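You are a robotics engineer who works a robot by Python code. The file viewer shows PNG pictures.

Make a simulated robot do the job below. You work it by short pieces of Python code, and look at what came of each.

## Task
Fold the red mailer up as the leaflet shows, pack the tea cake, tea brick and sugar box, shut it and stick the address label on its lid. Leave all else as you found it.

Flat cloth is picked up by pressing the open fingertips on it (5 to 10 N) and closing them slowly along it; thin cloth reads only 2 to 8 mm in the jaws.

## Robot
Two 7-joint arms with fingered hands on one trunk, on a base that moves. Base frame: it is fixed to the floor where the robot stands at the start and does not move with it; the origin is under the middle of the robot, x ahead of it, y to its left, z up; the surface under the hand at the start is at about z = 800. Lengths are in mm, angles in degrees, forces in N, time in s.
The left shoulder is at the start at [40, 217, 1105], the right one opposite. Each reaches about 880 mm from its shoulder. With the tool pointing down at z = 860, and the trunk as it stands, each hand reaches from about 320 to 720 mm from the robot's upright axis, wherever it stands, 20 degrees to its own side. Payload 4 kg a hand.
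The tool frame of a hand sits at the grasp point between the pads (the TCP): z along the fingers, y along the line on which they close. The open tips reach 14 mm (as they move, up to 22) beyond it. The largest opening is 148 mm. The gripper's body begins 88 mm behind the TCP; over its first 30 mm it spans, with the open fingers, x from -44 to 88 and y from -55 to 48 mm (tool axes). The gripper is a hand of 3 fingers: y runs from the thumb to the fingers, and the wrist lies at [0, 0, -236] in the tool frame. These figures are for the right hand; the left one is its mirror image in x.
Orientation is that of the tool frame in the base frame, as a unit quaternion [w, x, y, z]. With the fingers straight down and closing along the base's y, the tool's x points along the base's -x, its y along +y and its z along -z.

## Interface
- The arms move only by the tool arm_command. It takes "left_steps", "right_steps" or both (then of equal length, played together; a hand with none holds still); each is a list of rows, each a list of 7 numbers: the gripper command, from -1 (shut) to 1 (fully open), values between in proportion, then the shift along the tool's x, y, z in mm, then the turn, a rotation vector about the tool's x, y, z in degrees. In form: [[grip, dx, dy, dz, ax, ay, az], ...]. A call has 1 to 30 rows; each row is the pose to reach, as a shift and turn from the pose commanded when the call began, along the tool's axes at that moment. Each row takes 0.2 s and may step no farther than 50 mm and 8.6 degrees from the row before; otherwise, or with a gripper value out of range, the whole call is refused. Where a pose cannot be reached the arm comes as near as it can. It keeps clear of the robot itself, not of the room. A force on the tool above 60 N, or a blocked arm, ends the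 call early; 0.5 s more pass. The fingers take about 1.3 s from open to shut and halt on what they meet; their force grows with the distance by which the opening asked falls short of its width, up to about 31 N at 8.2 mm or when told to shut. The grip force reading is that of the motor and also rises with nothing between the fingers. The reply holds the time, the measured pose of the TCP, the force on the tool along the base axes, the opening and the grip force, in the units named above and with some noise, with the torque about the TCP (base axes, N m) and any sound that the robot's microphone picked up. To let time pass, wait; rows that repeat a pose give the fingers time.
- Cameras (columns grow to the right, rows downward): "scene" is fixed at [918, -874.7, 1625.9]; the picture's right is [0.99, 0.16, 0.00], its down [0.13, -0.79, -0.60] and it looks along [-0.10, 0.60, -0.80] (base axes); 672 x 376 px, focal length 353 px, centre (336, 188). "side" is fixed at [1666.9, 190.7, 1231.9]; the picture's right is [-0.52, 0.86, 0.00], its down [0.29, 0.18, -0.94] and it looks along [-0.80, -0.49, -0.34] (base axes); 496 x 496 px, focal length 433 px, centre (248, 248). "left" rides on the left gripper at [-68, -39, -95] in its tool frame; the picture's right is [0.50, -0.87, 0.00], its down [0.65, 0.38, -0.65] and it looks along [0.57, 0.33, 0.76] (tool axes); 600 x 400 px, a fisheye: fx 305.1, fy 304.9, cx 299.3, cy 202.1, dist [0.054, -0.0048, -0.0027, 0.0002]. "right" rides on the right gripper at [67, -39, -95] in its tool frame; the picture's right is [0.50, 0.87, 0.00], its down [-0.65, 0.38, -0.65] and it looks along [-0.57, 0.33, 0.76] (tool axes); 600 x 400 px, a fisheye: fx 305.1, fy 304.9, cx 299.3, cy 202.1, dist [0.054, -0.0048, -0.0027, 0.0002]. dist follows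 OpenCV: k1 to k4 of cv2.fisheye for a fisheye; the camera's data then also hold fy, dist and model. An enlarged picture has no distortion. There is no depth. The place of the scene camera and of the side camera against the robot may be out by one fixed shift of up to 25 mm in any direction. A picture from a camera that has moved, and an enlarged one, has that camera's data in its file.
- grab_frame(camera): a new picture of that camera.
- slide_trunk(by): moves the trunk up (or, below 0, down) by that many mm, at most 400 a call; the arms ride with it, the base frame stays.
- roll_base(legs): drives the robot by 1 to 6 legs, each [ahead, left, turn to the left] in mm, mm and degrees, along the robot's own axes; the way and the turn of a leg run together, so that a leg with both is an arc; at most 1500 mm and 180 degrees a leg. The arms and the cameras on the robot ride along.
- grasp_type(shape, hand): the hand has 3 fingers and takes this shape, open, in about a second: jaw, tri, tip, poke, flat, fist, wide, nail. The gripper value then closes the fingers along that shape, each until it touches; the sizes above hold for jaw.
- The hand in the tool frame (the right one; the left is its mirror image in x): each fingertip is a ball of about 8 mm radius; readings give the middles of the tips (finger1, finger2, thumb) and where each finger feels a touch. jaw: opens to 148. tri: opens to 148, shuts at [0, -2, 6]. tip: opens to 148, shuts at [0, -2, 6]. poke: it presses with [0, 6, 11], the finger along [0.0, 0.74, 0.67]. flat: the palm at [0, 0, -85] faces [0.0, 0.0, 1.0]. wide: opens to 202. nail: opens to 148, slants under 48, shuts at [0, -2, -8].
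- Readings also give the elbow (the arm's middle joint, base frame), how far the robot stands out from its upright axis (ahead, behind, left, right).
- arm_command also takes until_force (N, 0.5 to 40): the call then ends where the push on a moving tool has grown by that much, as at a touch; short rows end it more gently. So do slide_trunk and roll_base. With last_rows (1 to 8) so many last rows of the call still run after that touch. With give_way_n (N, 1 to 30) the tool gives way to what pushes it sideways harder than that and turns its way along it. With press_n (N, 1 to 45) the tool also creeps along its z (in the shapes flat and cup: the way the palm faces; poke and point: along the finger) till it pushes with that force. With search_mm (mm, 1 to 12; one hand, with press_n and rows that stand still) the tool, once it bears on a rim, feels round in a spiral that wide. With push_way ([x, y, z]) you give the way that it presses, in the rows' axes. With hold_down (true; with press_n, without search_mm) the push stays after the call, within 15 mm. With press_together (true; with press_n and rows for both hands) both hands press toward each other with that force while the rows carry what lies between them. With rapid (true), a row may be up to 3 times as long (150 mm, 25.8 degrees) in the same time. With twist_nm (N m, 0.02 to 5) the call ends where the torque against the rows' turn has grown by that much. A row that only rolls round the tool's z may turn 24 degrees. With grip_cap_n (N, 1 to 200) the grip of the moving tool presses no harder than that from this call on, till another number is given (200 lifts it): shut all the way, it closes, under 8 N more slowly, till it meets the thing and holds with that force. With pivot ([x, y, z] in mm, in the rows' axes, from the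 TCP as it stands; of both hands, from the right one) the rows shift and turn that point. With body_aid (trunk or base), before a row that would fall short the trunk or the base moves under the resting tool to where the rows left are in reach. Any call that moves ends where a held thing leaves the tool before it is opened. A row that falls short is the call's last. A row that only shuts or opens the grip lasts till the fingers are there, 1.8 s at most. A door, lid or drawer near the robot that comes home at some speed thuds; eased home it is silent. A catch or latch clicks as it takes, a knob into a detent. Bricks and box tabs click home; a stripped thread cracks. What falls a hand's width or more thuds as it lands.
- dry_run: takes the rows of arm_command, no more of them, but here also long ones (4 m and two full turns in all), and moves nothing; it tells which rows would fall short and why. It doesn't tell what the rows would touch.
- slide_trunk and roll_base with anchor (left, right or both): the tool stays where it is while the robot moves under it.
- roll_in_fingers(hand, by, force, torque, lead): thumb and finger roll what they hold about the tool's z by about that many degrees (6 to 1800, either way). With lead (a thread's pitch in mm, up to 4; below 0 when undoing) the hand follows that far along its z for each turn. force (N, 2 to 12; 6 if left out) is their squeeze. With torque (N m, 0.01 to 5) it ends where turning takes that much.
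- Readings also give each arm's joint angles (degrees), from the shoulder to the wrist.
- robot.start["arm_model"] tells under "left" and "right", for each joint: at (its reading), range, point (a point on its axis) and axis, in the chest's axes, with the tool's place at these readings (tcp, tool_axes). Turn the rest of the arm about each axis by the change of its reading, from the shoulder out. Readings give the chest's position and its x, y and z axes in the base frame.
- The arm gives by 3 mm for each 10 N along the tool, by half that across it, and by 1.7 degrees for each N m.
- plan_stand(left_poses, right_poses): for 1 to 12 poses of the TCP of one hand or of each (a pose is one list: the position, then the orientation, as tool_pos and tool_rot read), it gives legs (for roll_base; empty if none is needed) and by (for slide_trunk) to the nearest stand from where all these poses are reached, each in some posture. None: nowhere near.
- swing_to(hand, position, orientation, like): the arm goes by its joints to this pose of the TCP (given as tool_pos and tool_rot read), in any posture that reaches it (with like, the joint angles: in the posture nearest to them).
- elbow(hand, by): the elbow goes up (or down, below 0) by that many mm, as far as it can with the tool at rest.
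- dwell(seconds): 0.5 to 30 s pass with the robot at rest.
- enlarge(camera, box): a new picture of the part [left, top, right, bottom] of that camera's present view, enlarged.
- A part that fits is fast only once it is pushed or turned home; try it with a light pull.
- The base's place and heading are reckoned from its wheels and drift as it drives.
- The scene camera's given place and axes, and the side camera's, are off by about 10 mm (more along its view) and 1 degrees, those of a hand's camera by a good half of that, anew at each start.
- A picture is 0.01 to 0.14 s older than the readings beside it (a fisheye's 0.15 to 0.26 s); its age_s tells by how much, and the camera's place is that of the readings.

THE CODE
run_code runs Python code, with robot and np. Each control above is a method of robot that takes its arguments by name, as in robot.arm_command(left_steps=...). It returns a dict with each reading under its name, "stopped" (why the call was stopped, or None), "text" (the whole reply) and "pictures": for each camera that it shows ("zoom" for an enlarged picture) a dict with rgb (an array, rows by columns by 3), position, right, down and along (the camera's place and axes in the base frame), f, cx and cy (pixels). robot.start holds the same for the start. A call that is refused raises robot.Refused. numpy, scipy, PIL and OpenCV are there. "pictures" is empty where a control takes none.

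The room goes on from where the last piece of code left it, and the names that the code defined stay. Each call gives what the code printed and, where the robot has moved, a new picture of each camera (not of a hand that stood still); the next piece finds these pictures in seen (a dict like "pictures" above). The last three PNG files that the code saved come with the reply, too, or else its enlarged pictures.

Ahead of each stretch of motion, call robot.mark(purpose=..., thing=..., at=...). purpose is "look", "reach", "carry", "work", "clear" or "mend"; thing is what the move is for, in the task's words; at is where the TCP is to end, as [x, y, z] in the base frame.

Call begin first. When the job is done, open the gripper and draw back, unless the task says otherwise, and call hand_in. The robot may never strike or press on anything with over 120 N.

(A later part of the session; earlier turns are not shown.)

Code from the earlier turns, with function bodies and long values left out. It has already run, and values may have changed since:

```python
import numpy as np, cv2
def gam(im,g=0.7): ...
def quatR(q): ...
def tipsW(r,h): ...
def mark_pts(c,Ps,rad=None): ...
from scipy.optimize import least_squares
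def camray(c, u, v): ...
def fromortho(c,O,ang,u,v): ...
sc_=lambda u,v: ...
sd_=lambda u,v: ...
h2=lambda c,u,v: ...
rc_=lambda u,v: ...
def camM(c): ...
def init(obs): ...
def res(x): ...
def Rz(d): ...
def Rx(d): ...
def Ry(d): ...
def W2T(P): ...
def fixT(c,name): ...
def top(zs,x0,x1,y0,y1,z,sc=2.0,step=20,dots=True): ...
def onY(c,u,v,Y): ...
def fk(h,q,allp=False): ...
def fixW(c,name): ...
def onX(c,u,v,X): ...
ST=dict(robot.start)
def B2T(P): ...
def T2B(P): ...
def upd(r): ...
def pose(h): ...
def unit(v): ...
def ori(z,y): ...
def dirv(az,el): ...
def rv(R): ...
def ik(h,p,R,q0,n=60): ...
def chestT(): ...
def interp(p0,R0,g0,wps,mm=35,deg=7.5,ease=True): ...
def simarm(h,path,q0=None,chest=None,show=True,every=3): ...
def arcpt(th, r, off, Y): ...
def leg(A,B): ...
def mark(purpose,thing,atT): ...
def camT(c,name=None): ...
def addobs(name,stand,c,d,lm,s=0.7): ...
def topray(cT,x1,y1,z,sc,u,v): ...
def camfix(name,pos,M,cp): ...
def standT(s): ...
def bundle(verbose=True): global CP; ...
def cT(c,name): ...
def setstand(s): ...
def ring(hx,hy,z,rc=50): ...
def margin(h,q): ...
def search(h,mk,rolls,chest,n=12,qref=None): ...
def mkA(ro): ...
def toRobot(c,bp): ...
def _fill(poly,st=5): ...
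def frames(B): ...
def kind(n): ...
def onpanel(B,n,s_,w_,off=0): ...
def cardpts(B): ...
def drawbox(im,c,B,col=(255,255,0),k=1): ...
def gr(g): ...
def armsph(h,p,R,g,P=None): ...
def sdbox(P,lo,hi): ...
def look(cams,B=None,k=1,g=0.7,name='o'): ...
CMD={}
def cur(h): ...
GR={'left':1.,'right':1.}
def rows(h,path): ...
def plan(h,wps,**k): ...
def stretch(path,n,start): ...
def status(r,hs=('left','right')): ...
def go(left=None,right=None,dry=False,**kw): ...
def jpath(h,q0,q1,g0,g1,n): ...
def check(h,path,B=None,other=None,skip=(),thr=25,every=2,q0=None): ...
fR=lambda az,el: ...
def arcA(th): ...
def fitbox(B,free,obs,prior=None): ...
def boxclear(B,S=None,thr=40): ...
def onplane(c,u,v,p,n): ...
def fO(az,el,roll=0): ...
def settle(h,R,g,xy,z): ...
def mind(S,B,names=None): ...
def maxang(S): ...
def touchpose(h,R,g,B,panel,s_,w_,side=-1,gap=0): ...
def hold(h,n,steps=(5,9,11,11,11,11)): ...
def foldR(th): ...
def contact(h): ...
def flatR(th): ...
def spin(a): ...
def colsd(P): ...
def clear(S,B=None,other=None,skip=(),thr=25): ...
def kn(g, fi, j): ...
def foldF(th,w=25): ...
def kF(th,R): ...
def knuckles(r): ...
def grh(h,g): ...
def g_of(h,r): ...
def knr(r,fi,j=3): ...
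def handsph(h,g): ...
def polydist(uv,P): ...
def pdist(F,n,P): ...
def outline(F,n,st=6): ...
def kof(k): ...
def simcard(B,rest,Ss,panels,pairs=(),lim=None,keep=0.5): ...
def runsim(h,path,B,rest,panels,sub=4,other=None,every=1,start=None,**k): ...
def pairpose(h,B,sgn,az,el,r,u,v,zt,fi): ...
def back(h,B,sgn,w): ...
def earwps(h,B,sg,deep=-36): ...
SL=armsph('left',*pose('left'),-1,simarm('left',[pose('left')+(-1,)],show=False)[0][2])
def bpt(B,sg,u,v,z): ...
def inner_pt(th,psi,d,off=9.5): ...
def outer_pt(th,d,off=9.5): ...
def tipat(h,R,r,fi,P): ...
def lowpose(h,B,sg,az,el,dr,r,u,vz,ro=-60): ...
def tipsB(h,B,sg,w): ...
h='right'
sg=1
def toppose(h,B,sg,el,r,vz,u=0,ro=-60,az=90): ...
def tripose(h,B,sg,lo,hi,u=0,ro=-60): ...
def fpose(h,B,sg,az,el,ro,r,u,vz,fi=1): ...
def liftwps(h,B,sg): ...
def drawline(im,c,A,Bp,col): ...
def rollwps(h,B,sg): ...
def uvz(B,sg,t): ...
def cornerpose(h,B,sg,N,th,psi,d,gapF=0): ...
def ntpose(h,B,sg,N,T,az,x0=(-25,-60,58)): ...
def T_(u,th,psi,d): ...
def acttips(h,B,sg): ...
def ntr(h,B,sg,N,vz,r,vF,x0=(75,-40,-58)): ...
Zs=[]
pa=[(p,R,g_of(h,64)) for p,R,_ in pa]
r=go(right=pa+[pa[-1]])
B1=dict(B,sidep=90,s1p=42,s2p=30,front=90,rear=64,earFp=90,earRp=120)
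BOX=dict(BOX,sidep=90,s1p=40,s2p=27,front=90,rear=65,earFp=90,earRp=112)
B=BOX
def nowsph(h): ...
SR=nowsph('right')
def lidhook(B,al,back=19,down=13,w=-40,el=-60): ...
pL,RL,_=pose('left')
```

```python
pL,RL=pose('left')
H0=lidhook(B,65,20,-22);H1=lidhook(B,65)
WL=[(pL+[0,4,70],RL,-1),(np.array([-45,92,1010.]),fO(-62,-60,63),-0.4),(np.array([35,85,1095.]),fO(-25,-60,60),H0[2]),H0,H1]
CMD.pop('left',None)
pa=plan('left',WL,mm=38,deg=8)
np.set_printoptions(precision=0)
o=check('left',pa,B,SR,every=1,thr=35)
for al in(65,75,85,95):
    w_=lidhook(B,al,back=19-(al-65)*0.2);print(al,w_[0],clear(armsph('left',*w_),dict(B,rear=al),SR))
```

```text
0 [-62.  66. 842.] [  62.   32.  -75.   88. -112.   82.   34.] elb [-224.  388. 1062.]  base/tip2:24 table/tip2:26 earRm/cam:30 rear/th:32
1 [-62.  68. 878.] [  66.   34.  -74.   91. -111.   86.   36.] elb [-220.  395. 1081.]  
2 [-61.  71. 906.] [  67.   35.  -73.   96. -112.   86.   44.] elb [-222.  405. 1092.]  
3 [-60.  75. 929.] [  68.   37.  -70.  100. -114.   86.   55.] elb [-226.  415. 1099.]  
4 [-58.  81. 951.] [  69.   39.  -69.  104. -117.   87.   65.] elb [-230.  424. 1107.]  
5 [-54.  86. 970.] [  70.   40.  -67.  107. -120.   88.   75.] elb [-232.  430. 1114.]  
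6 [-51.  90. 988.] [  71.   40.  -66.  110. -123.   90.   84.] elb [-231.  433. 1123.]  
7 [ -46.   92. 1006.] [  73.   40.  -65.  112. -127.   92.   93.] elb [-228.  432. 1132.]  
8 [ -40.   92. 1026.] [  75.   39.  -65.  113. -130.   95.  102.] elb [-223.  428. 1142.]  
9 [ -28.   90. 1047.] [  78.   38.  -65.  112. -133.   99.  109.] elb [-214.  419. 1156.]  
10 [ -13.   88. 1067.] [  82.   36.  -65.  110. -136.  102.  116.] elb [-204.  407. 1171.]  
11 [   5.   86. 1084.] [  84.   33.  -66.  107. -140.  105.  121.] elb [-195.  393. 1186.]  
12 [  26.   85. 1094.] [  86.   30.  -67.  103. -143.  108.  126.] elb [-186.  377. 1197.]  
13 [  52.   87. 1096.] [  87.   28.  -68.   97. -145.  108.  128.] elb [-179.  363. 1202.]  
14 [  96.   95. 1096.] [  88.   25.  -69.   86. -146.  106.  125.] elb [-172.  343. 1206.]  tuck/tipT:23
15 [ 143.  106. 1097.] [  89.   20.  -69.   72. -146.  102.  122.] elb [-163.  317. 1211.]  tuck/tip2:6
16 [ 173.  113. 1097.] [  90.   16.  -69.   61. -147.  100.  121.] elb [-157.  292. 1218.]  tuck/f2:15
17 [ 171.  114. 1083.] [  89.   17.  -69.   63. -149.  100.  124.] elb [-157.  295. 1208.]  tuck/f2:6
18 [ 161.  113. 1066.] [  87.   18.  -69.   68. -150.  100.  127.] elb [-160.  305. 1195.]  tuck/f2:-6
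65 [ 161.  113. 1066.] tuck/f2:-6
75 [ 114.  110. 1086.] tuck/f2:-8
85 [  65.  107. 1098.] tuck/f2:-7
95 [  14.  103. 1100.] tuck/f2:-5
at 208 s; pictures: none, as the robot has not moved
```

```python
def lidhook(B,al,back=19,down=13,w=-40,el=-60):
    b=dict(B,rear=al,lid=0,tuck=0);return tipat('left',fO(-8,el,60),50,0,onpanel(b,'tuck',67-down,w,-back))
H0=lidhook(B,65,18,-26);H1=lidhook(B,65,24,10)
WL=[(pL+[0,4,70],RL,-1),(np.array([-45,92,1020.]),fO(-58,-60,63),-0.3),(np.array([30,85,1095.]),fO(-20,-60,60),H0[2]),H0,H1]
pa=plan('left',WL,mm=38,deg=8)
o=check('left',pa,B,SR,every=1,thr=35)
for al in(65,75,85,95):
    for bk in(12,16,20,24):
        w_=lidhook(B,al,back=bk,down=10);print(al,bk,w_[0],clear(armsph('left',*w_),dict(B,rear=al),SR))
```

```text
0 [-62.  66. 842.] [  62.   32.  -75.   88. -112.   82.   34.] elb [-225.  388. 1062.]  base/tip2:23 table/tip2:26 earRm/cam:30 rear/th:32
1 [-62.  68. 878.] [  66.   34.  -74.   91. -111.   86.   36.] elb [-220.  395. 1081.]  
2 [-61.  71. 906.] [  67.   35.  -73.   96. -112.   86.   44.] elb [-222.  405. 1092.]  
3 [-60.  75. 930.] [  68.   37.  -70.  100. -115.   86.   55.] elb [-226.  415. 1099.]  
4 [-58.  80. 952.] [  69.   39.  -69.  104. -117.   87.   65.] elb [-230.  424. 1107.]  
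5 [-56.  84. 972.] [  70.   40.  -67.  107. -120.   88.   75.] elb [-231.  430. 1115.]  
6 [-52.  89. 990.] [  72.   40.  -66.  110. -123.   90.   84.] elb [-231.  433. 1123.]  
7 [ -48.   91. 1007.] [  73.   40.  -65.  112. -127.   92.   94.] elb [-229.  433. 1132.]  
8 [ -44.   92. 1024.] [  75.   40.  -65.  114. -130.   95.  102.] elb [-224.  429. 1142.]  
9 [ -36.   91. 1043.] [  78.   39.  -65.  114. -134.   99.  110.] elb [-217.  423. 1153.]  
10 [ -24.   90. 1061.] [  81.   37.  -65.  113. -137.  102.  117.] elb [-208.  413. 1167.]  
11 [ -10.   89. 1078.] [  83.   34.  -66.  111. -140.  106.  123.] elb [-199.  400. 1181.]  
12 [   8.   87. 1090.] [  86.   32.  -67.  107. -144.  109.  128.] elb [-190.  385. 1193.]  
13 [  28.   85. 1095.] [  88.   29.  -69.  103. -147.  111.  133.] elb [-182.  369. 1202.]  
14 [  63.   83. 1089.] [  88.   25.  -70.   95. -150.  110.  134.] elb [-173.  348. 1201.]  tuck/tip1:35
15 [ 102.   81. 1072.] [  87.   21.  -71.   85. -152.  107.  135.] elb [-165.  322. 1194.]  tuck/tipT:12
16 [ 103.   80. 1045.] [  84.   21.  -72.   85. -154.  106.  138.] elb [-165.  320. 1178.]  tuck/tipT:1 lid/tipT:11 dustm/tipT:21
17 [  97.   80. 1029.] [  82.   22.  -72.   87. -155.  105.  140.] elb [-167.  325. 1168.]  lid/tipT:0 tuck/tipT:0 dustm/tipT:10
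65 12 [  86.   79. 1034.] tuck/f1:-6 lid/tipT:12 dustm/tipT:18
65 16 [  89.   79. 1032.] tuck/f1:-3 lid/tipT:8 dustm/tipT:15
65 20 [  93.   79. 1031.] tuck/f1:-1 lid/tipT:4 dustm/tipT:12
65 24 [  97.   80. 1029.] lid/tipT:0 tuck/tipT:0 dustm/tipT:10
75 12 [  40.   76. 1053.] tuck/f1:-4 lid/tipT:22
75 16 [  44.   76. 1052.] tuck/f1:-1 lid/tipT:18 dustm/tipT:25
75 20 [  48.   76. 1051.] tuck/f1:3 lid/tipT:15 dustm/tipT:22
75 24 [  52.   77. 1050.] tuck/f1:6 lid/tipT:11 dustm/tipT:19
85 12 [  -8.   73. 1064.] tuck/f1:-1
85 16 [  -4.   73. 1063.] tuck/f1:2
85 20 [  -0.   73. 1063.] tuck/f1:6
85 24 [   4.   74. 1063.] tuck/f1:10 lid/tipT:22
95 12 [ -58.   69. 1066.] tuck/f1:1
95 16 [ -54.   70. 1066.] tuck/f1:5
95 20 [ -50.   70. 1066.] tuck/f1:9
95 24 [ -46.   70. 1067.] tuck/f1:12
at 208 s; pictures: none, as the robot has not moved
```

```python
def lidhook(B,al,back=19,down=13,w=-40,el=-68,r=66): 
    b=dict(B,rear=al,lid=0,tuck=0);return tipat('left',fO(-10,el,52),r,0,onpanel(b,'tuck',67-down,w,-back))
H0=lidhook(B,65,14,-26);H1=lidhook(B,65,25,10)
WL=[(pL+[0,4,70],RL,-1),(np.array([-45,92,1020.]),fO(-58,-63,60),-0.2),(np.array([25,85,1092.]),fO(-20,-67,54),H0[2]),H0,H1]
pa=plan('left',WL,mm=36,deg=8)
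o=check('left',pa,B,SR,every=1,thr=35)
for al in(65,75,85,95):
    for bk in(12,16,20,24):
        w_=lidhook(B,al,back=bk,down=10);print(al,bk,w_[0],clear(armsph('left',*w_),dict(B,rear=al),SR))
```

```text
0 [-62.  66. 842.] [  62.   32.  -75.   88. -112.   82.   34.] elb [-225.  388. 1062.]  base/tip2:23 table/tip2:26 earRm/cam:30 rear/th:32
1 [-62.  68. 877.] [  66.   34.  -74.   91. -111.   85.   36.] elb [-220.  394. 1081.]  
2 [-61.  70. 904.] [  67.   35.  -73.   95. -112.   87.   44.] elb [-221.  404. 1092.]  
3 [-60.  74. 929.] [  68.   37.  -71.  100. -115.   87.   55.] elb [-224.  413. 1101.]  
4 [-58.  79. 950.] [  70.   38.  -69.  104. -117.   88.   65.] elb [-227.  420. 1109.]  
5 [-56.  84. 970.] [  71.   39.  -68.  107. -120.   90.   76.] elb [-227.  425. 1118.]  
6 [-53.  88. 988.] [  73.   39.  -67.  109. -123.   92.   85.] elb [-226.  427. 1127.]  
7 [ -49.   91. 1005.] [  75.   39.  -67.  111. -127.   95.   94.] elb [-223.  426. 1137.]  
8 [ -45.   92. 1021.] [  77.   38.  -66.  112. -130.   98.  103.] elb [-218.  422. 1148.]  
9 [ -38.   92. 1038.] [  79.   37.  -66.  112. -133.  102.  111.] elb [-211.  415. 1160.]  
10 [ -29.   91. 1055.] [  82.   35.  -67.  111. -135.  105.  117.] elb [-203.  405. 1174.]  
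11 [ -17.   90. 1071.] [  85.   33.  -67.  108. -138.  109.  123.] elb [-195.  393. 1188.]  
12 [  -2.   88. 1084.] [  87.   31.  -68.  104. -140.  112.  128.] elb [-187.  378. 1201.]  
13 [  16.   86. 1091.] [  89.   28.  -70.   99. -142.  115.  133.] elb [-179.  362. 1212.]  
14 [  42.   83. 1089.] [  90.   24.  -71.   92. -145.  115.  135.] elb [-171.  341. 1215.]  
15 [  81.   76. 1073.] [  89.   20.  -72.   81. -147.  113.  137.] elb [-162.  312. 1209.]  tuck/tip1:22
16 [  84.   75. 1046.] [  86.   19.  -72.   81. -149.  112.  140.] elb [-161.  309. 1192.]  tuck/f1:10 lid/tipT:29 dustm/tipT:31
17 [  80.   75. 1029.] [  84.   20.  -72.   83. -150.  111.  141.] elb [-163.  312. 1180.]  tuck/f1:1 lid/tipT:26 dustm/tipT:27
65 12 [  68.   74. 1035.] tuck/f1:-8
65 16 [  72.   75. 1033.] tuck/f1:-5
65 20 [  75.   75. 1032.] tuck/f1:-3
65 24 [  79.   75. 1030.] tuck/f1:1
75 12 [  22.   71. 1054.] tuck/f1:-5
75 16 [  26.   72. 1053.] tuck/f1:-2
75 20 [  30.   72. 1052.] tuck/f1:1
75 24 [  34.   72. 1051.] tuck/f1:4
85 12 [ -26.   68. 1064.] tuck/f1:-3
85 16 [ -22.   68. 1064.] tuck/f1:1
85 20 [ -18.   69. 1064.] tuck/f1:4
85 24 [ -14.   69. 1063.] tuck/f1:8
95 12 [ -75.   65. 1067.] tuck/f1:-0
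95 16 [ -71.   65. 1067.] tuck/f1:3
95 20 [ -67.   65. 1067.] tuck/f1:7
95 24 [ -63.   66. 1068.] tuck/f1:11
at 208 s; pictures: none, as the robot has not moved
```

```python
H1=lidhook(B,65,26,10)
WL[-1]=H1
pa=plan('left',WL,mm=36,deg=8)
mark('reach','red mailer: lid, to stand the rear wall up',H1[0])
r=go(left=pa)
np.set_printoptions(precision=1)
status(r,['right']);print(acttips('right',B,1))
cs=look([('scene',[250,100,450,290]),('left',None),('side',[120,130,300,330])],B,k=2,g=0.6)
```

```text
t=211.9 stopped: None [] {'left_touch': [None, [51.9, 30.7, -43.6], None], 'right_touch': [None, [-51.6, 30.0, 12.2], None]}
  left p [  78.   70. 1014.] z [ 36.  -6. -93.] F [0. 0. 1.] M [-0.05, -0.01, -0.02] w 114.8 gf 0.1 q [  84.   20.  -74.   84. -150.  110.  143.] elb [-162.  312. 1178.]
t=211.9 stopped: None [] {'left_touch': [None, [51.9, 30.7, -43.6], None], 'right_touch': [None, [-51.6, 30.0, 12.2], None]}
  right p [-88.9 -91.1 870.1] z [  8.  71. -70.] F [ 0.2 -0.6  1.8] M [0.12, -0.02, 0.04] w 111.7 gf 0.2 q [  82.   48. -111.  107.  -78.   30.   77.] elb [-252. -469. 1158.]
[[-83.1, -12.3, 48.5], [-2.9, -58.4, 109.7], [22.7, 19.9, 35.9]]
at 212 s; pictures: scene, right, left, side, o0.png, o1.png, o2.png
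```

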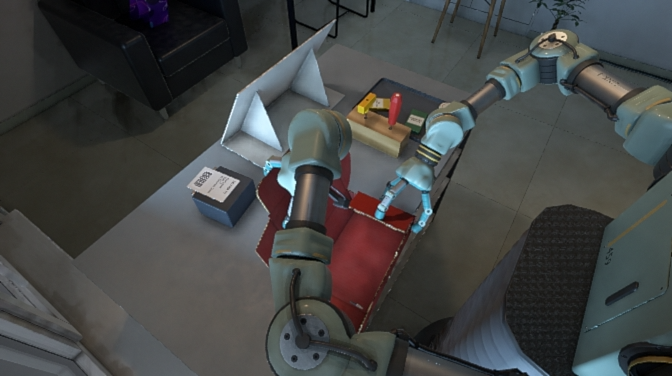

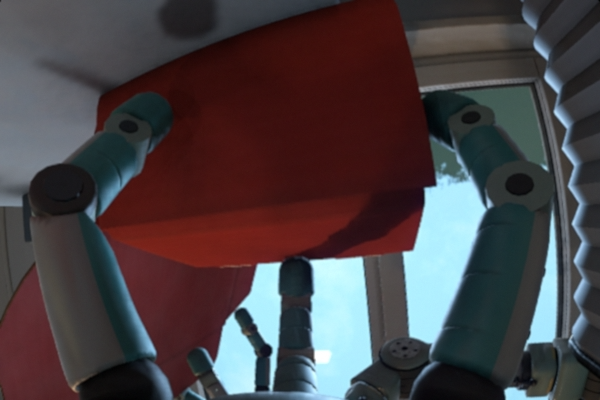

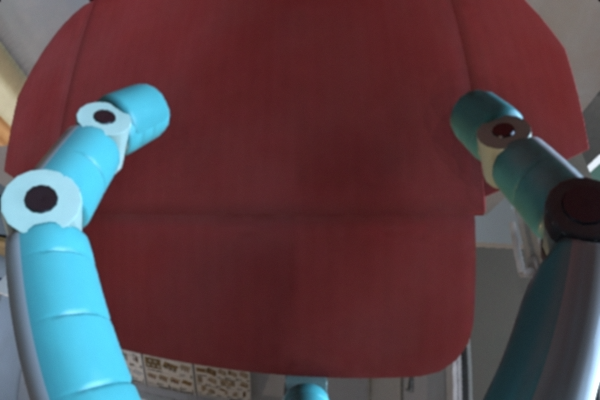

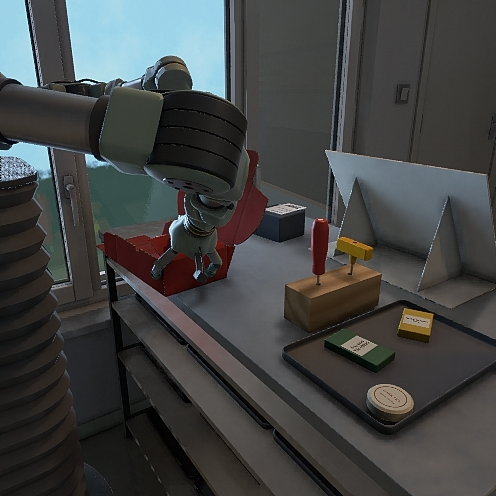

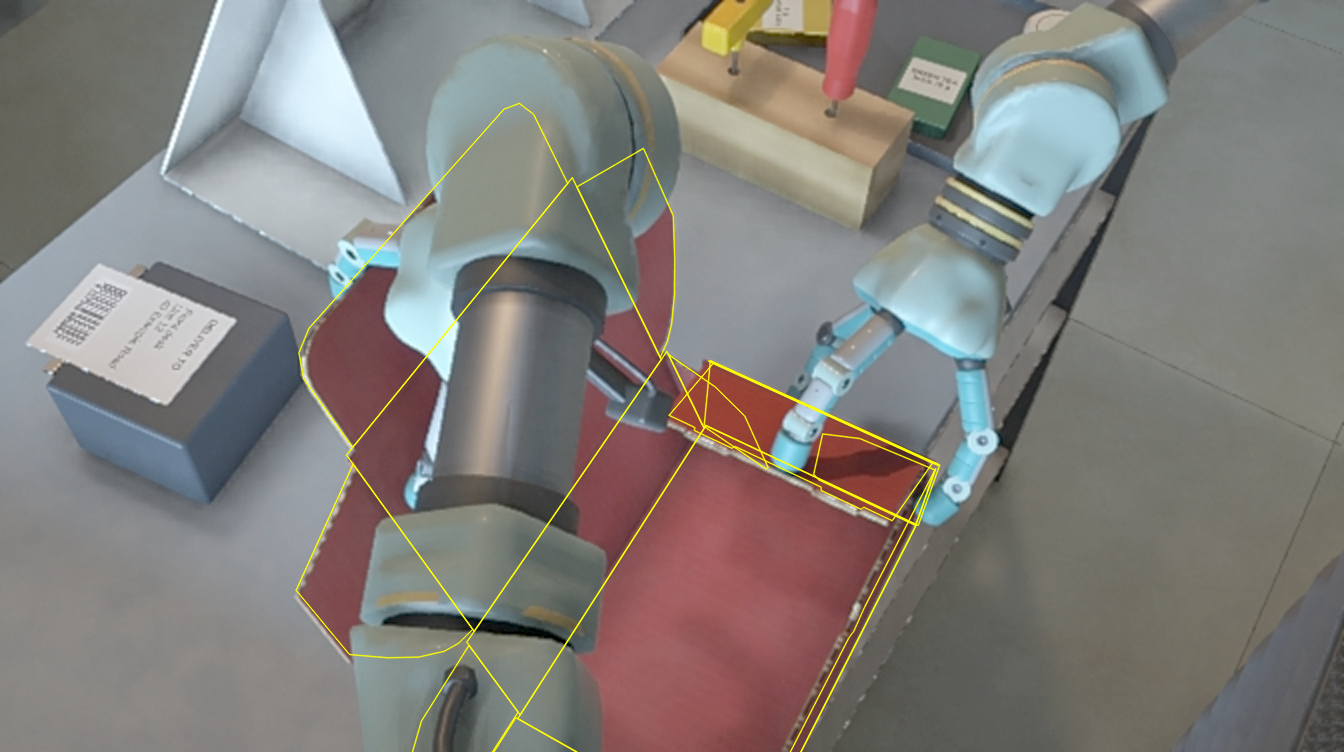

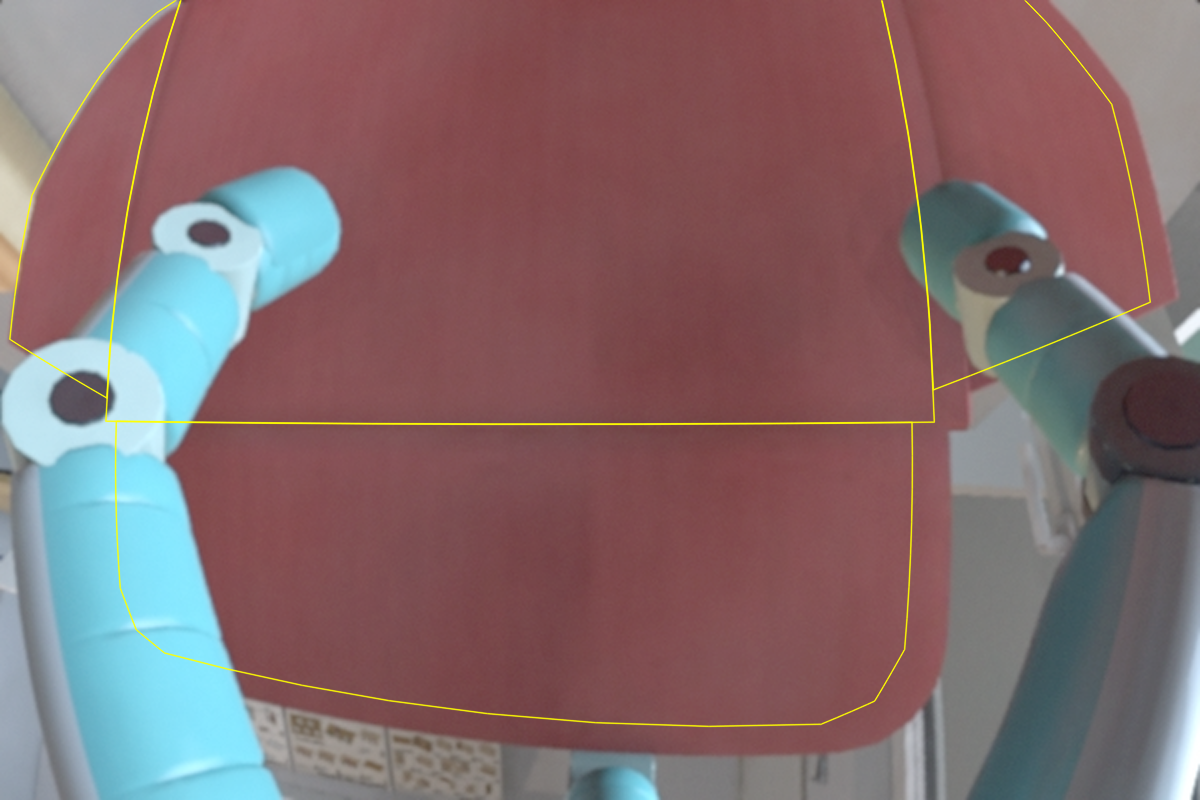

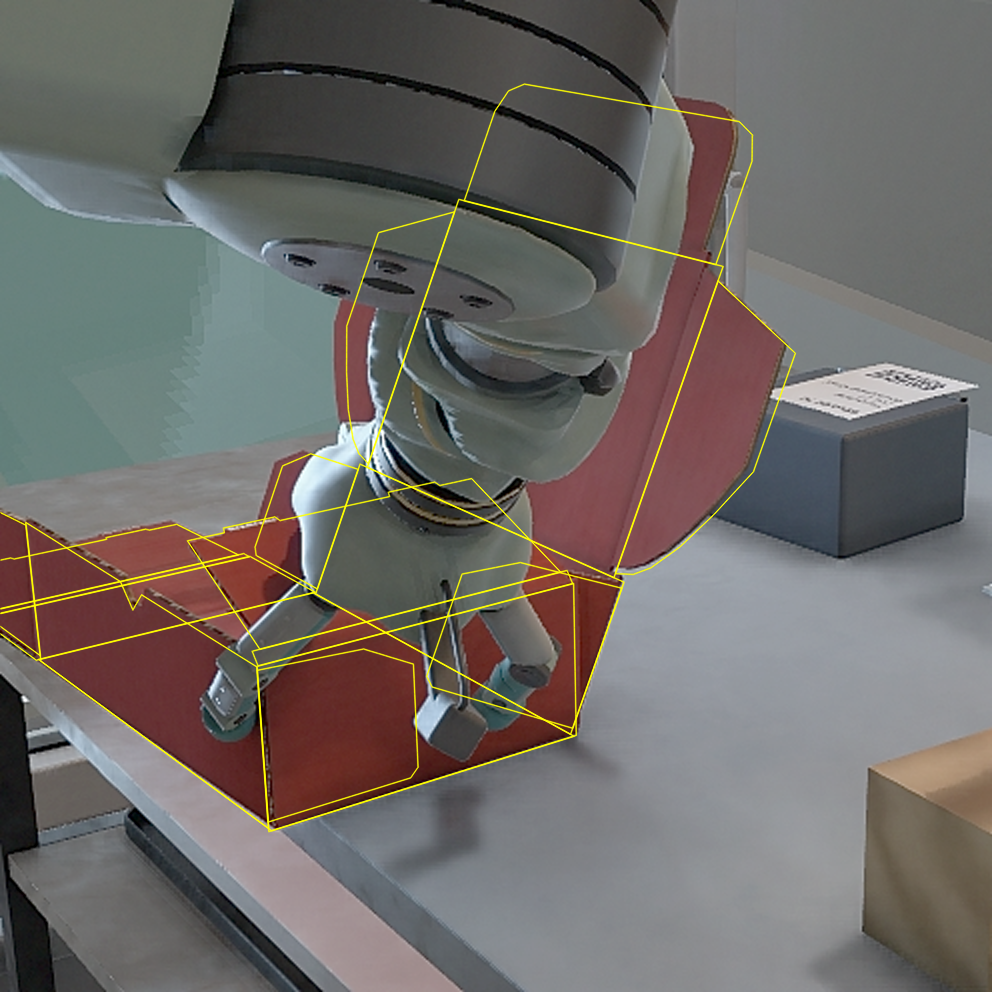

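```python
def hookat(al,down):
    bks=np.arange(6,40,1.);ds=[]
    for bk in bks:
        S=armsph('left',*lidhook(B,al,back=bk,down=down));ds.append((pdist(frames(dict(B,rear=al)),'tuck',S[:,:3])-S[:,3]-1.5).min())
    i=np.argmax(np.array(ds)>0);return lidhook(B,al,back=bks[i],down=down)
WL=[hookat(75,20),hookat(84,17),hookat(93,16)]
for w_ in WL: print(w_[0])
pl=plan('left',WL,mm=11,deg=5)
pr=stretch([cur('right'),Zs[2],Zs[3],Zs[3]],len(pl),cur('right'))
print(len(pl))
o=check('left',pl,None,nowsph('right'),every=4,thr=60)
mark('work','red mailer: rear wall upright, right inner panel down',WL[-1][0])
r=go(left=pl,right=pr)
print(acttips('right',B,1))
B1=dict(B,rear=90,s1p=50,s2p=42,earRp=92)
cs=look([('scene',[330,150,450,270]),('left',None),('side',[120,130,300,330])],B1,k=2,g=0.6)
```

```text
[  32.3   72.1 1040.8]
[ -14.8   68.9 1056.1]
[ -61.1   65.9 1061. ]
15
0 [  73.   71. 1018.] [  84.   20.  -74.   84. -150.  110.  143.] elb [-160.  313. 1177.]  
4 [  36.   72. 1039.] [  86.   23.  -74.   95. -150.  115.  148.] elb [-166.  332. 1188.]  
8 [  -4.   70. 1054.] [  87.   24.  -74.  104. -150.  120.  153.] elb [-169.  343. 1198.]  
12 [ -46.   67. 1060.] [  88.   25.  -73.  113. -150.  124.  158.] elb [-171.  349. 1203.]  
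14 [ -61.   66. 1061.] [  88.   26.  -73.  117. -151.  126.  160.] elb [-171.  349. 1204.]  
t=215.3 stopped: None [] {'right_touch': [[49.7, 27.5, 5.9], [-53.5, 30.1, 11.7], None]}
  left p [ -60.9   67.1 1061.5] z [ 36.  -6. -93.] F [ 0.8  0.2 -0.3] M [0.01, 0.0, 0.02] w 115.6 gf 0.2 q [  89.   26.  -73.  117. -150.  126.  160.] elb [-172.  352. 1212.]
  right p [-89.1 -90.7 861.9] z [  8.  54. -84.] F [-0.1 -0.   1. ] M [0.09, -0.03, 0.01] w 111.3 gf 0.0 q [  92.   41. -122.  110.  -97.   33.  102.] elb [-220. -437. 1201.]
[[-84.0, -9.6, 43.5], [0.2, -66.9, 90.3], [20.3, 27.3, 34.3]]
at 215 s; pictures: scene, right, left, side, o0.png, o1.png, o2.png
```

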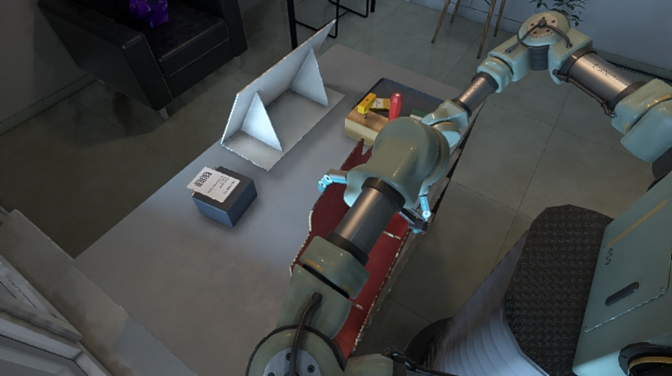

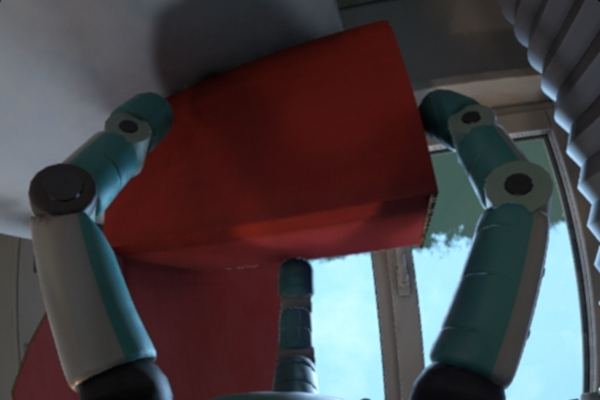

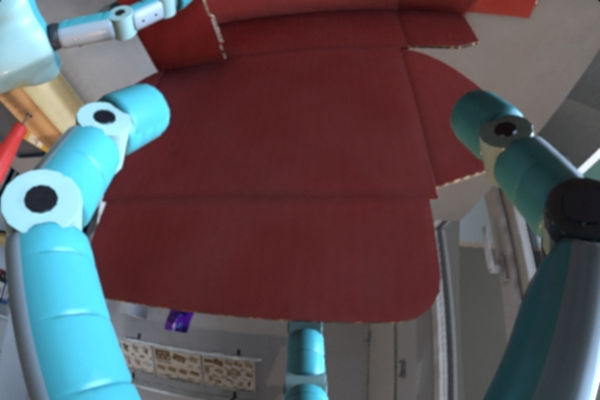

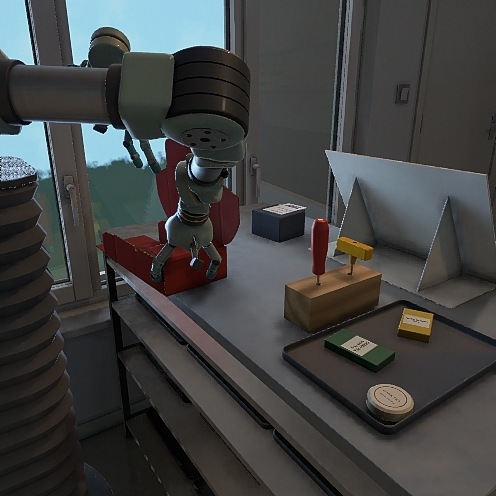

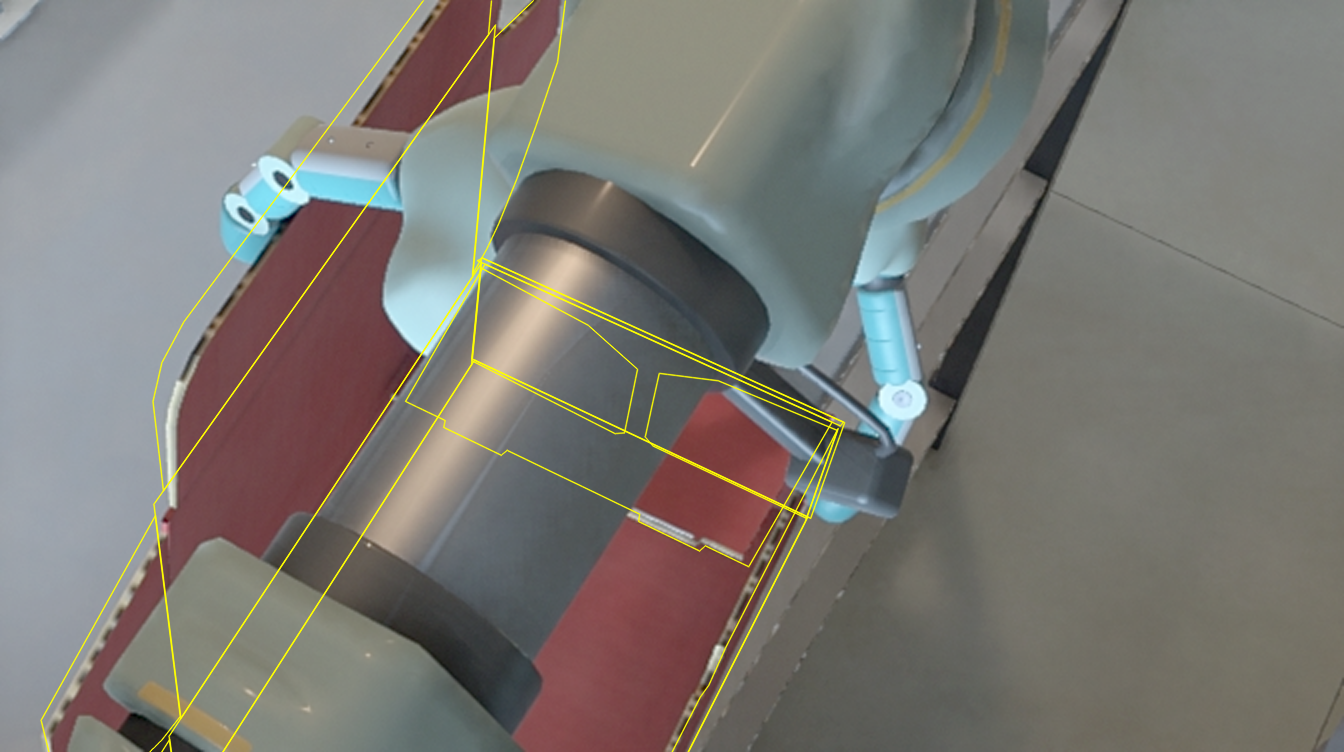

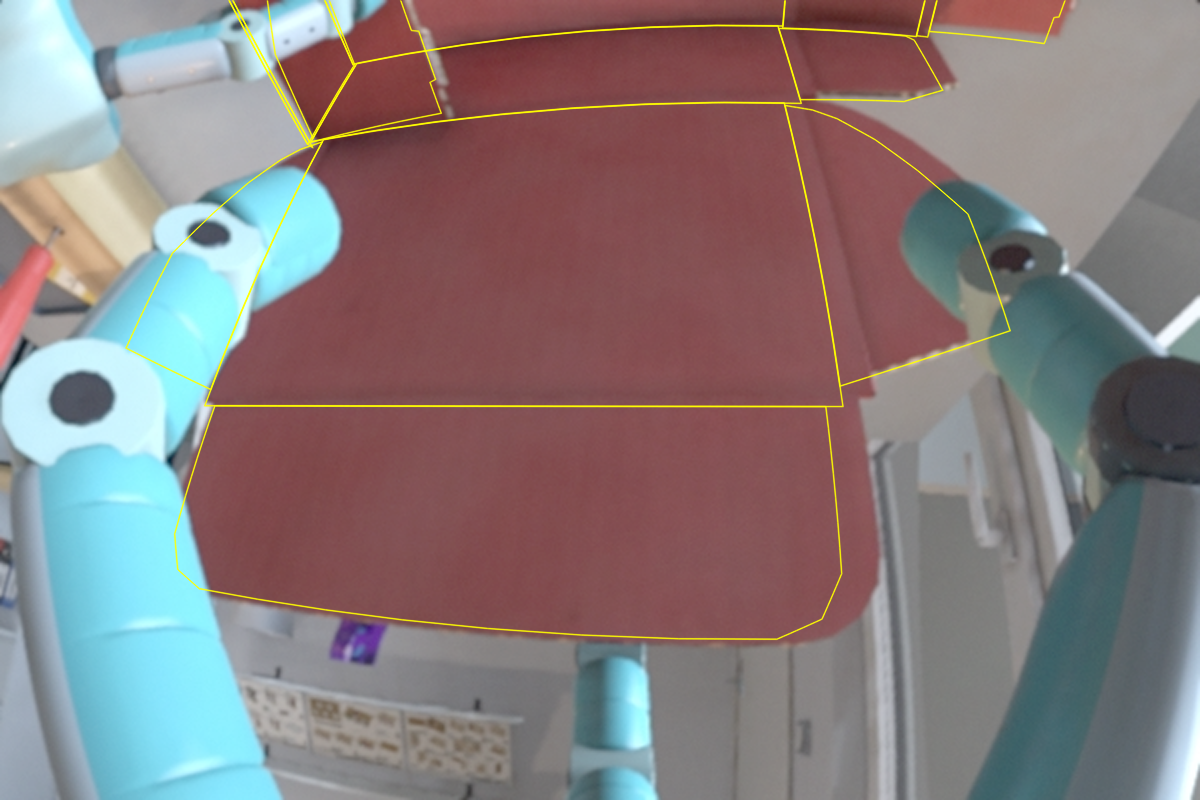

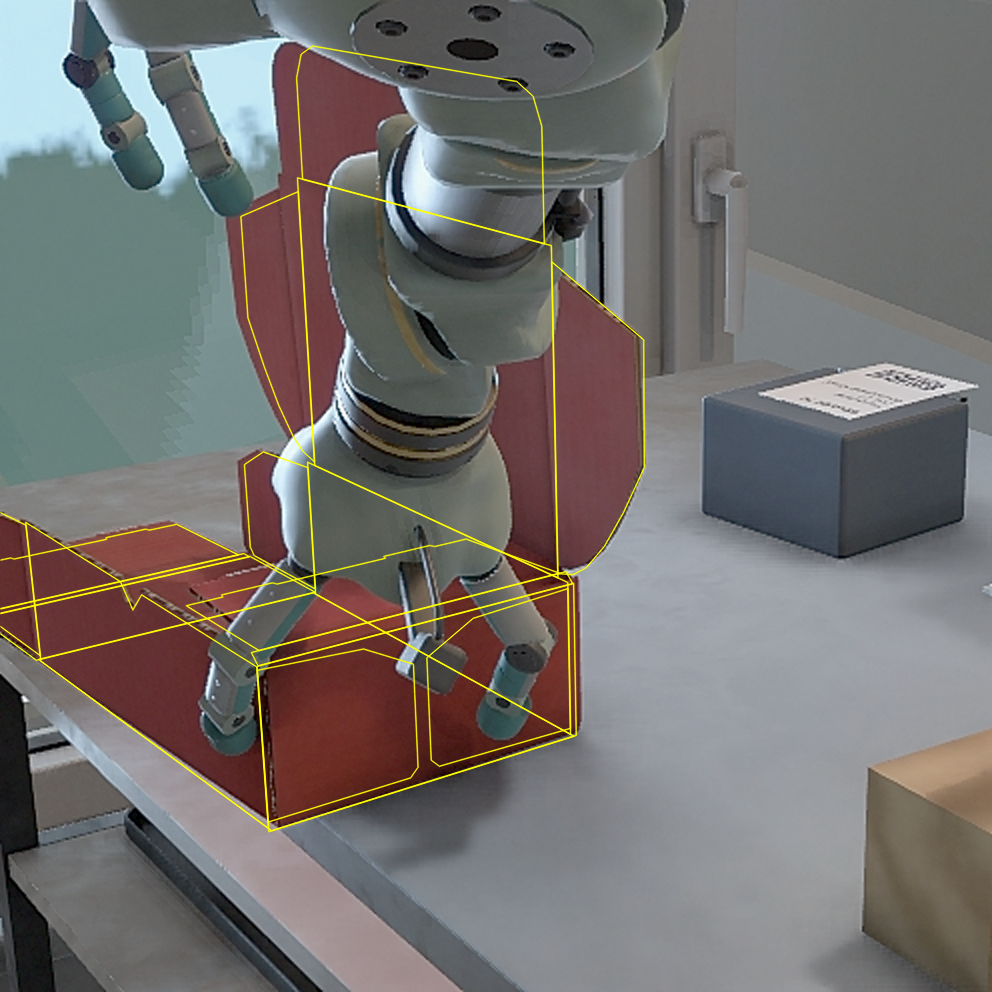

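```python
a_,b_,c_=cs;rc=cT(seen['right'],'right')
obs=[(c_,272/2,831/2,'sidep',0,79.5,-1.5),(c_,580/2,735/2,'sidep',0,-79.5,-1.5),(c_,641/2,340/2,'dustp',65,123),(c_,285/2,182/2,'lid',152,-111.3),(c_,137/2,580/2,'front',73.5,-11),
(b_,874/2,395/2,'lid',152,-111.3),(b_,451/2,119/2,'innerp',72.5,-72.5),(b_,956/2,82/2,'earRm',74,56),(b_,1060/2,35/2,'innerm',72.5,-72.5),
(a_,742/2,558/2,'innerp',72.5,72.5),(a_,166/2,522/2,'lid',152,-111.3),
(rc,386,21,'sidep',0,79.5,-1.5),(rc,421,246,'innerp',72.5,72.5,-1.5)]
B2=fitbox(B1,['x','y','yaw','sidep','s2p','front','rear','lid'],obs)
cs=look([('right',None),('left',[40,0,300,130]),('side',[140,230,240,310])],B2,k=2,g=0.5)
```

```text
{'x': np.float64(-74.0), 'y': np.float64(22.0), 'yaw': np.float64(185.5), 'sidep': np.float64(90.4), 's2p': np.float64(37.2), 'front': np.float64(96.7), 'rear': np.float64(89.8), 'lid': np.float64(1.6)} res [2.7 2.9 2.  3.5 1.5 2.7 0.9 0.6 3.  0.8 2.  2.4 0.4]
at 215 s; pictures: o0.png, o1.png, o2.png
```

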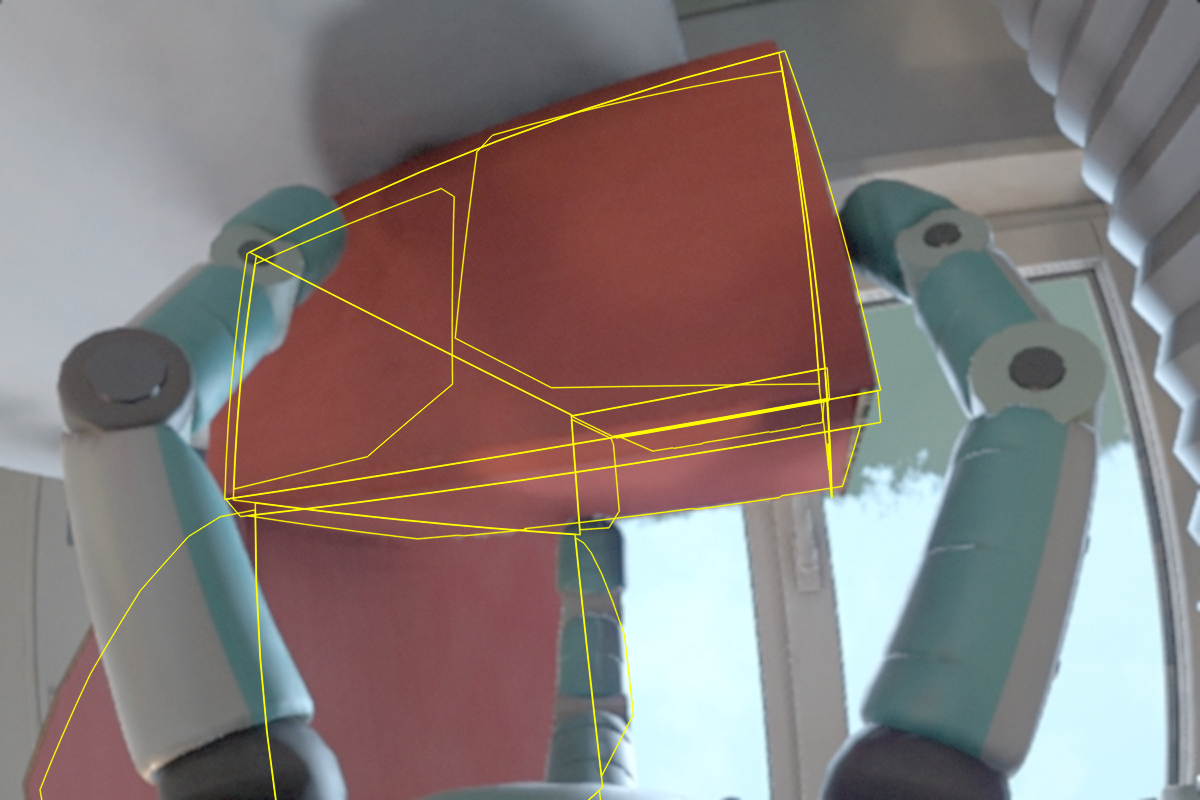

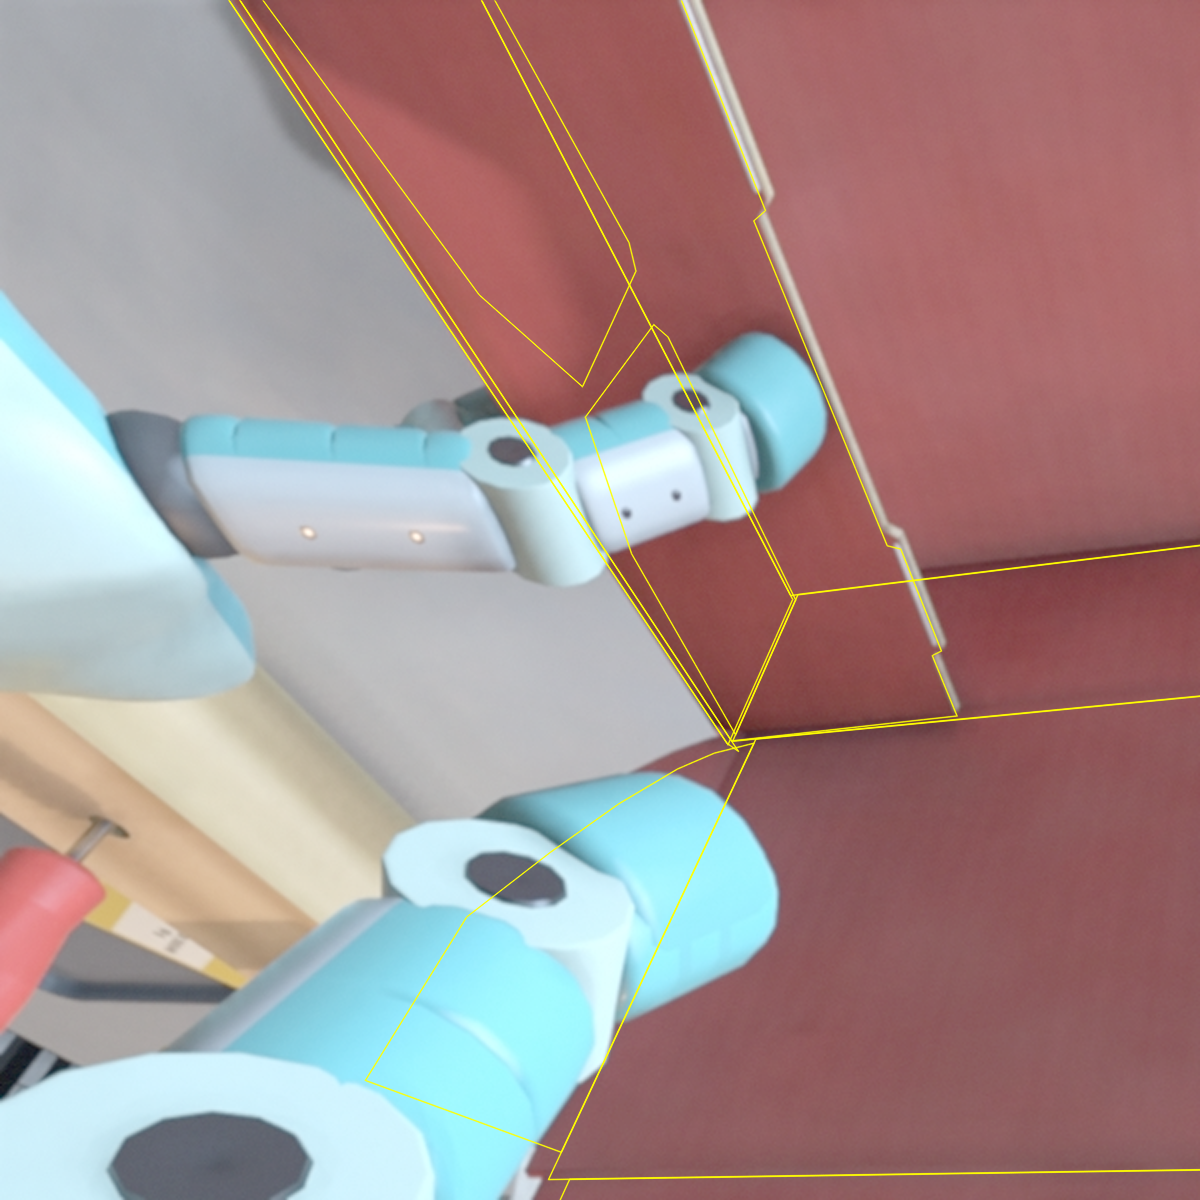

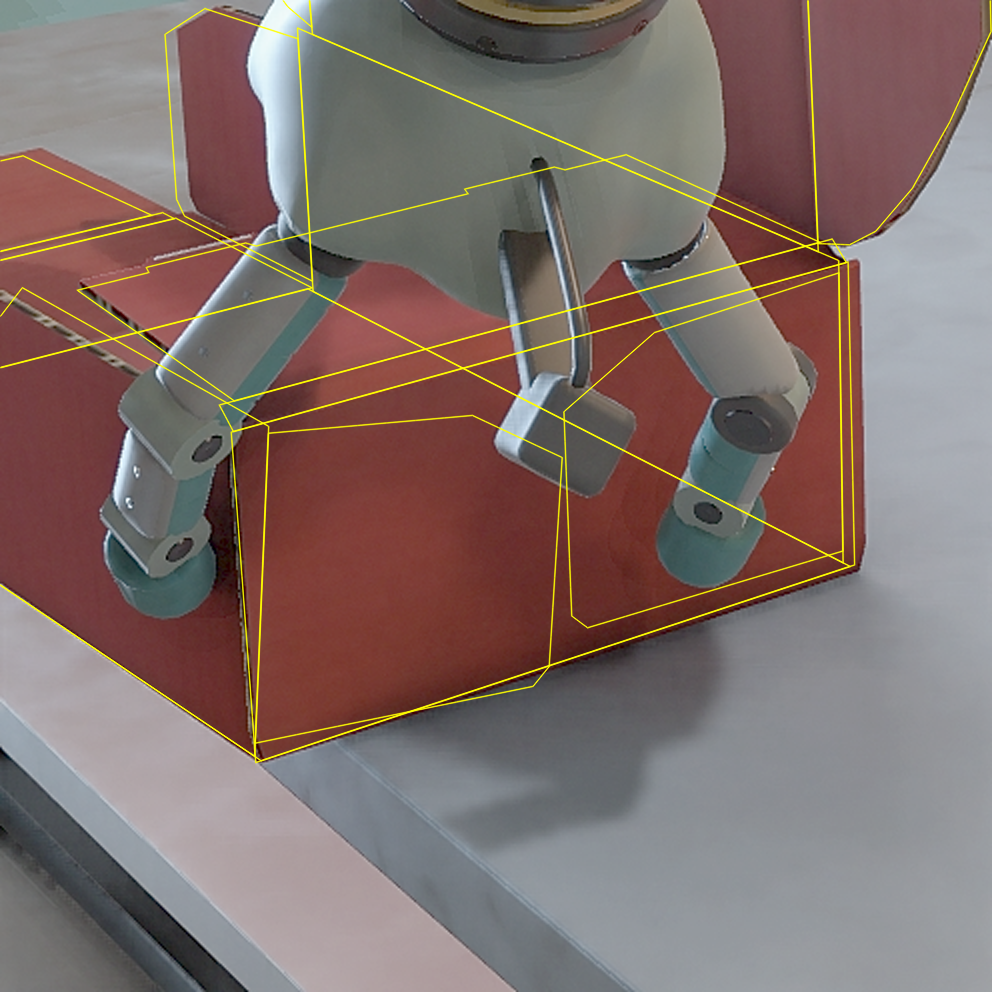

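```python
BOX=dict(BOX,x=-74,y=20.8,yaw=185.0,rear=90,front=90,earRp=90,s1p=50,s2p=40);B=BOX
h='right';sg=1
print(acttips(h,B,sg))
P1=ntr(h,B,sg,(-84,12,41),inner_pt(90,99,59),62,30,x0=(80,-58,-52))[0]
P2=tripose(h,B,sg,outer_pt(90,38,17),inner_pt(90,110,55),u=-10)
P3=tripose(h,B,sg,outer_pt(90,38,14),inner_pt(90,126,50),u=-6)
for w_,psi in((P1,99),(P2,110),(P3,126)): print(tipsB(h,B,sg,w_),round(grh(h,w_[2])),clear(armsph(h,*w_),dict(B,s1p=psi/2,s2p=psi/2),nowsph('left'),thr=22))
pa=plan(h,[P1,P2,P3],mm=6,deg=4)
for w_ in pa: print(tipsB(h,B,sg,w_),round(grh(h,w_[2])),clear(armsph(h,*w_),B,thr=3,skip=('innerp',)))
o=check(h,pa,None,nowsph('left'),every=3,thr=50)
```

```text
[[-86.9, -9.5, 43.5], [-1.6, -65.0, 90.3], [16.6, 29.7, 34.3]]
(-84 12 41) (-20 -65 80) (21 30 50) 62 innerp/tip2:0 sidep/tip1:3 earFp/tip1:6 front/tip1:6 stripp/f1:17
(-58 17 38) (-10 -60 69) (38 17 38) 56 innerp/tip2:0 sidep/tipT:8 earRp/tipT:10 earFp/tip1:10 front/tip1:19
(-46 14 38) (-6 -52 56) (34 14 38) 46 innerp/tip2:0 sidep/tip1:5 earRp/tipT:7 earFp/tip1:7 stripp/f1:19
(-89 -6 42) (-6 -62 87) (15 33 35) 64 front/tip1:1 sidep/f1:1 earFp/tip1:1
(-88 -1 42) (-9 -63 86) (16 33 39) 63 sidep/tip1:-1 earFp/tip1:1 front/tip1:1
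(-87 3 42) (-12 -63 85) (18 33 43) 63 sidep/tip1:-1 earFp/tip1:1 front/tip1:1
(-86 7 42) (-16 -64 83) (19 32 47) 63 sidep/tip1:0
(-84 11 41) (-19 -65 80) (21 31 50) 62 sidep/tip1:3
(-81 13 42) (-20 -64 78) (23 27 49) 61 
(-73 15 41) (-17 -63 75) (29 23 45) 59 
(-64 16 39) (-12 -62 72) (35 20 41) 57 
(-56 17 38) (-9 -59 67) (38 17 38) 54 
(-48 15 38) (-7 -54 59) (35 15 38) 48 
(-46 14 38) (-6 -52 56) (34 14 38) 46 
0 [-91. -94. 861.] [  93.   40. -123.  110.  -99.   35.  103.] elb [-215. -431. 1205.]  table/tipT:28
3 [-92. -97. 864.] [  97.   36. -126.  112. -106.   39.  103.] elb [-203. -411. 1229.]  table/tipT:40
6 [-85. -96. 861.] [  98.   33. -128.  107.  -96.   41.   86.] elb [-193. -393. 1235.]  table/tip1:36
9 [-71. -95. 852.] [  98.   28. -128.   99.  -88.   47.   73.] elb [-178. -365. 1234.]  table/tip1:32
10 [-70. -95. 851.] [  98.   27. -128.   99.  -89.   48.   74.] elb [-176. -359. 1237.]  table/tip1:31
at 215 s; pictures: none, as the robot has not moved
```

```python
P0=ntr(h,B,sg,(-92,0,41),inner_pt(90,95,59),64,32,x0=(80,-58,-52))[0]
P1=ntr(h,B,sg,(-86,13,41),inner_pt(90,100,59),62,30,x0=(80,-58,-52))[0]
pa=plan(h,[P0,P1,P2,P3],mm=5.5,deg=4)
mark('work','red mailer: roll right inner panel over',P3[0])
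r=go(right=pa)
print(ST['right_fingertips']);print(acttips(h,B,sg))
B1=dict(B,s1p=66,s2p=60)
cs=look([('right',None),('left',[40,0,300,130]),('side',[140,230,240,310])],B1,k=2,g=0.5)
```

```text
t=218.2 stopped: None [] {'left_touch': [None, [50.2, 31.7, 3.9], None], 'right_touch': [None, [-42.3, 24.4, 11.5], None]}
  right p [-68.2 -91.2 853.2] z [ -2.  28. -96.] F [0.5 0.1 1.5] M [0.07, -0.01, 0.0] w 79.4 gf 0.1 q [  98.   27. -127.  100.  -91.   49.   74.] elb [-177. -362. 1236.]
[[40.1, 23.2, 6.2], [-45.3, 26.2, 5.7], [0.3, -45.4, 5.7]]
[[-43.9, 11.2, 39.2], [-4.4, -61.5, 60.8], [35.4, 10.6, 40.0]]
at 218 s; pictures: scene, right, side, o0.png, o1.png, o2.png
```

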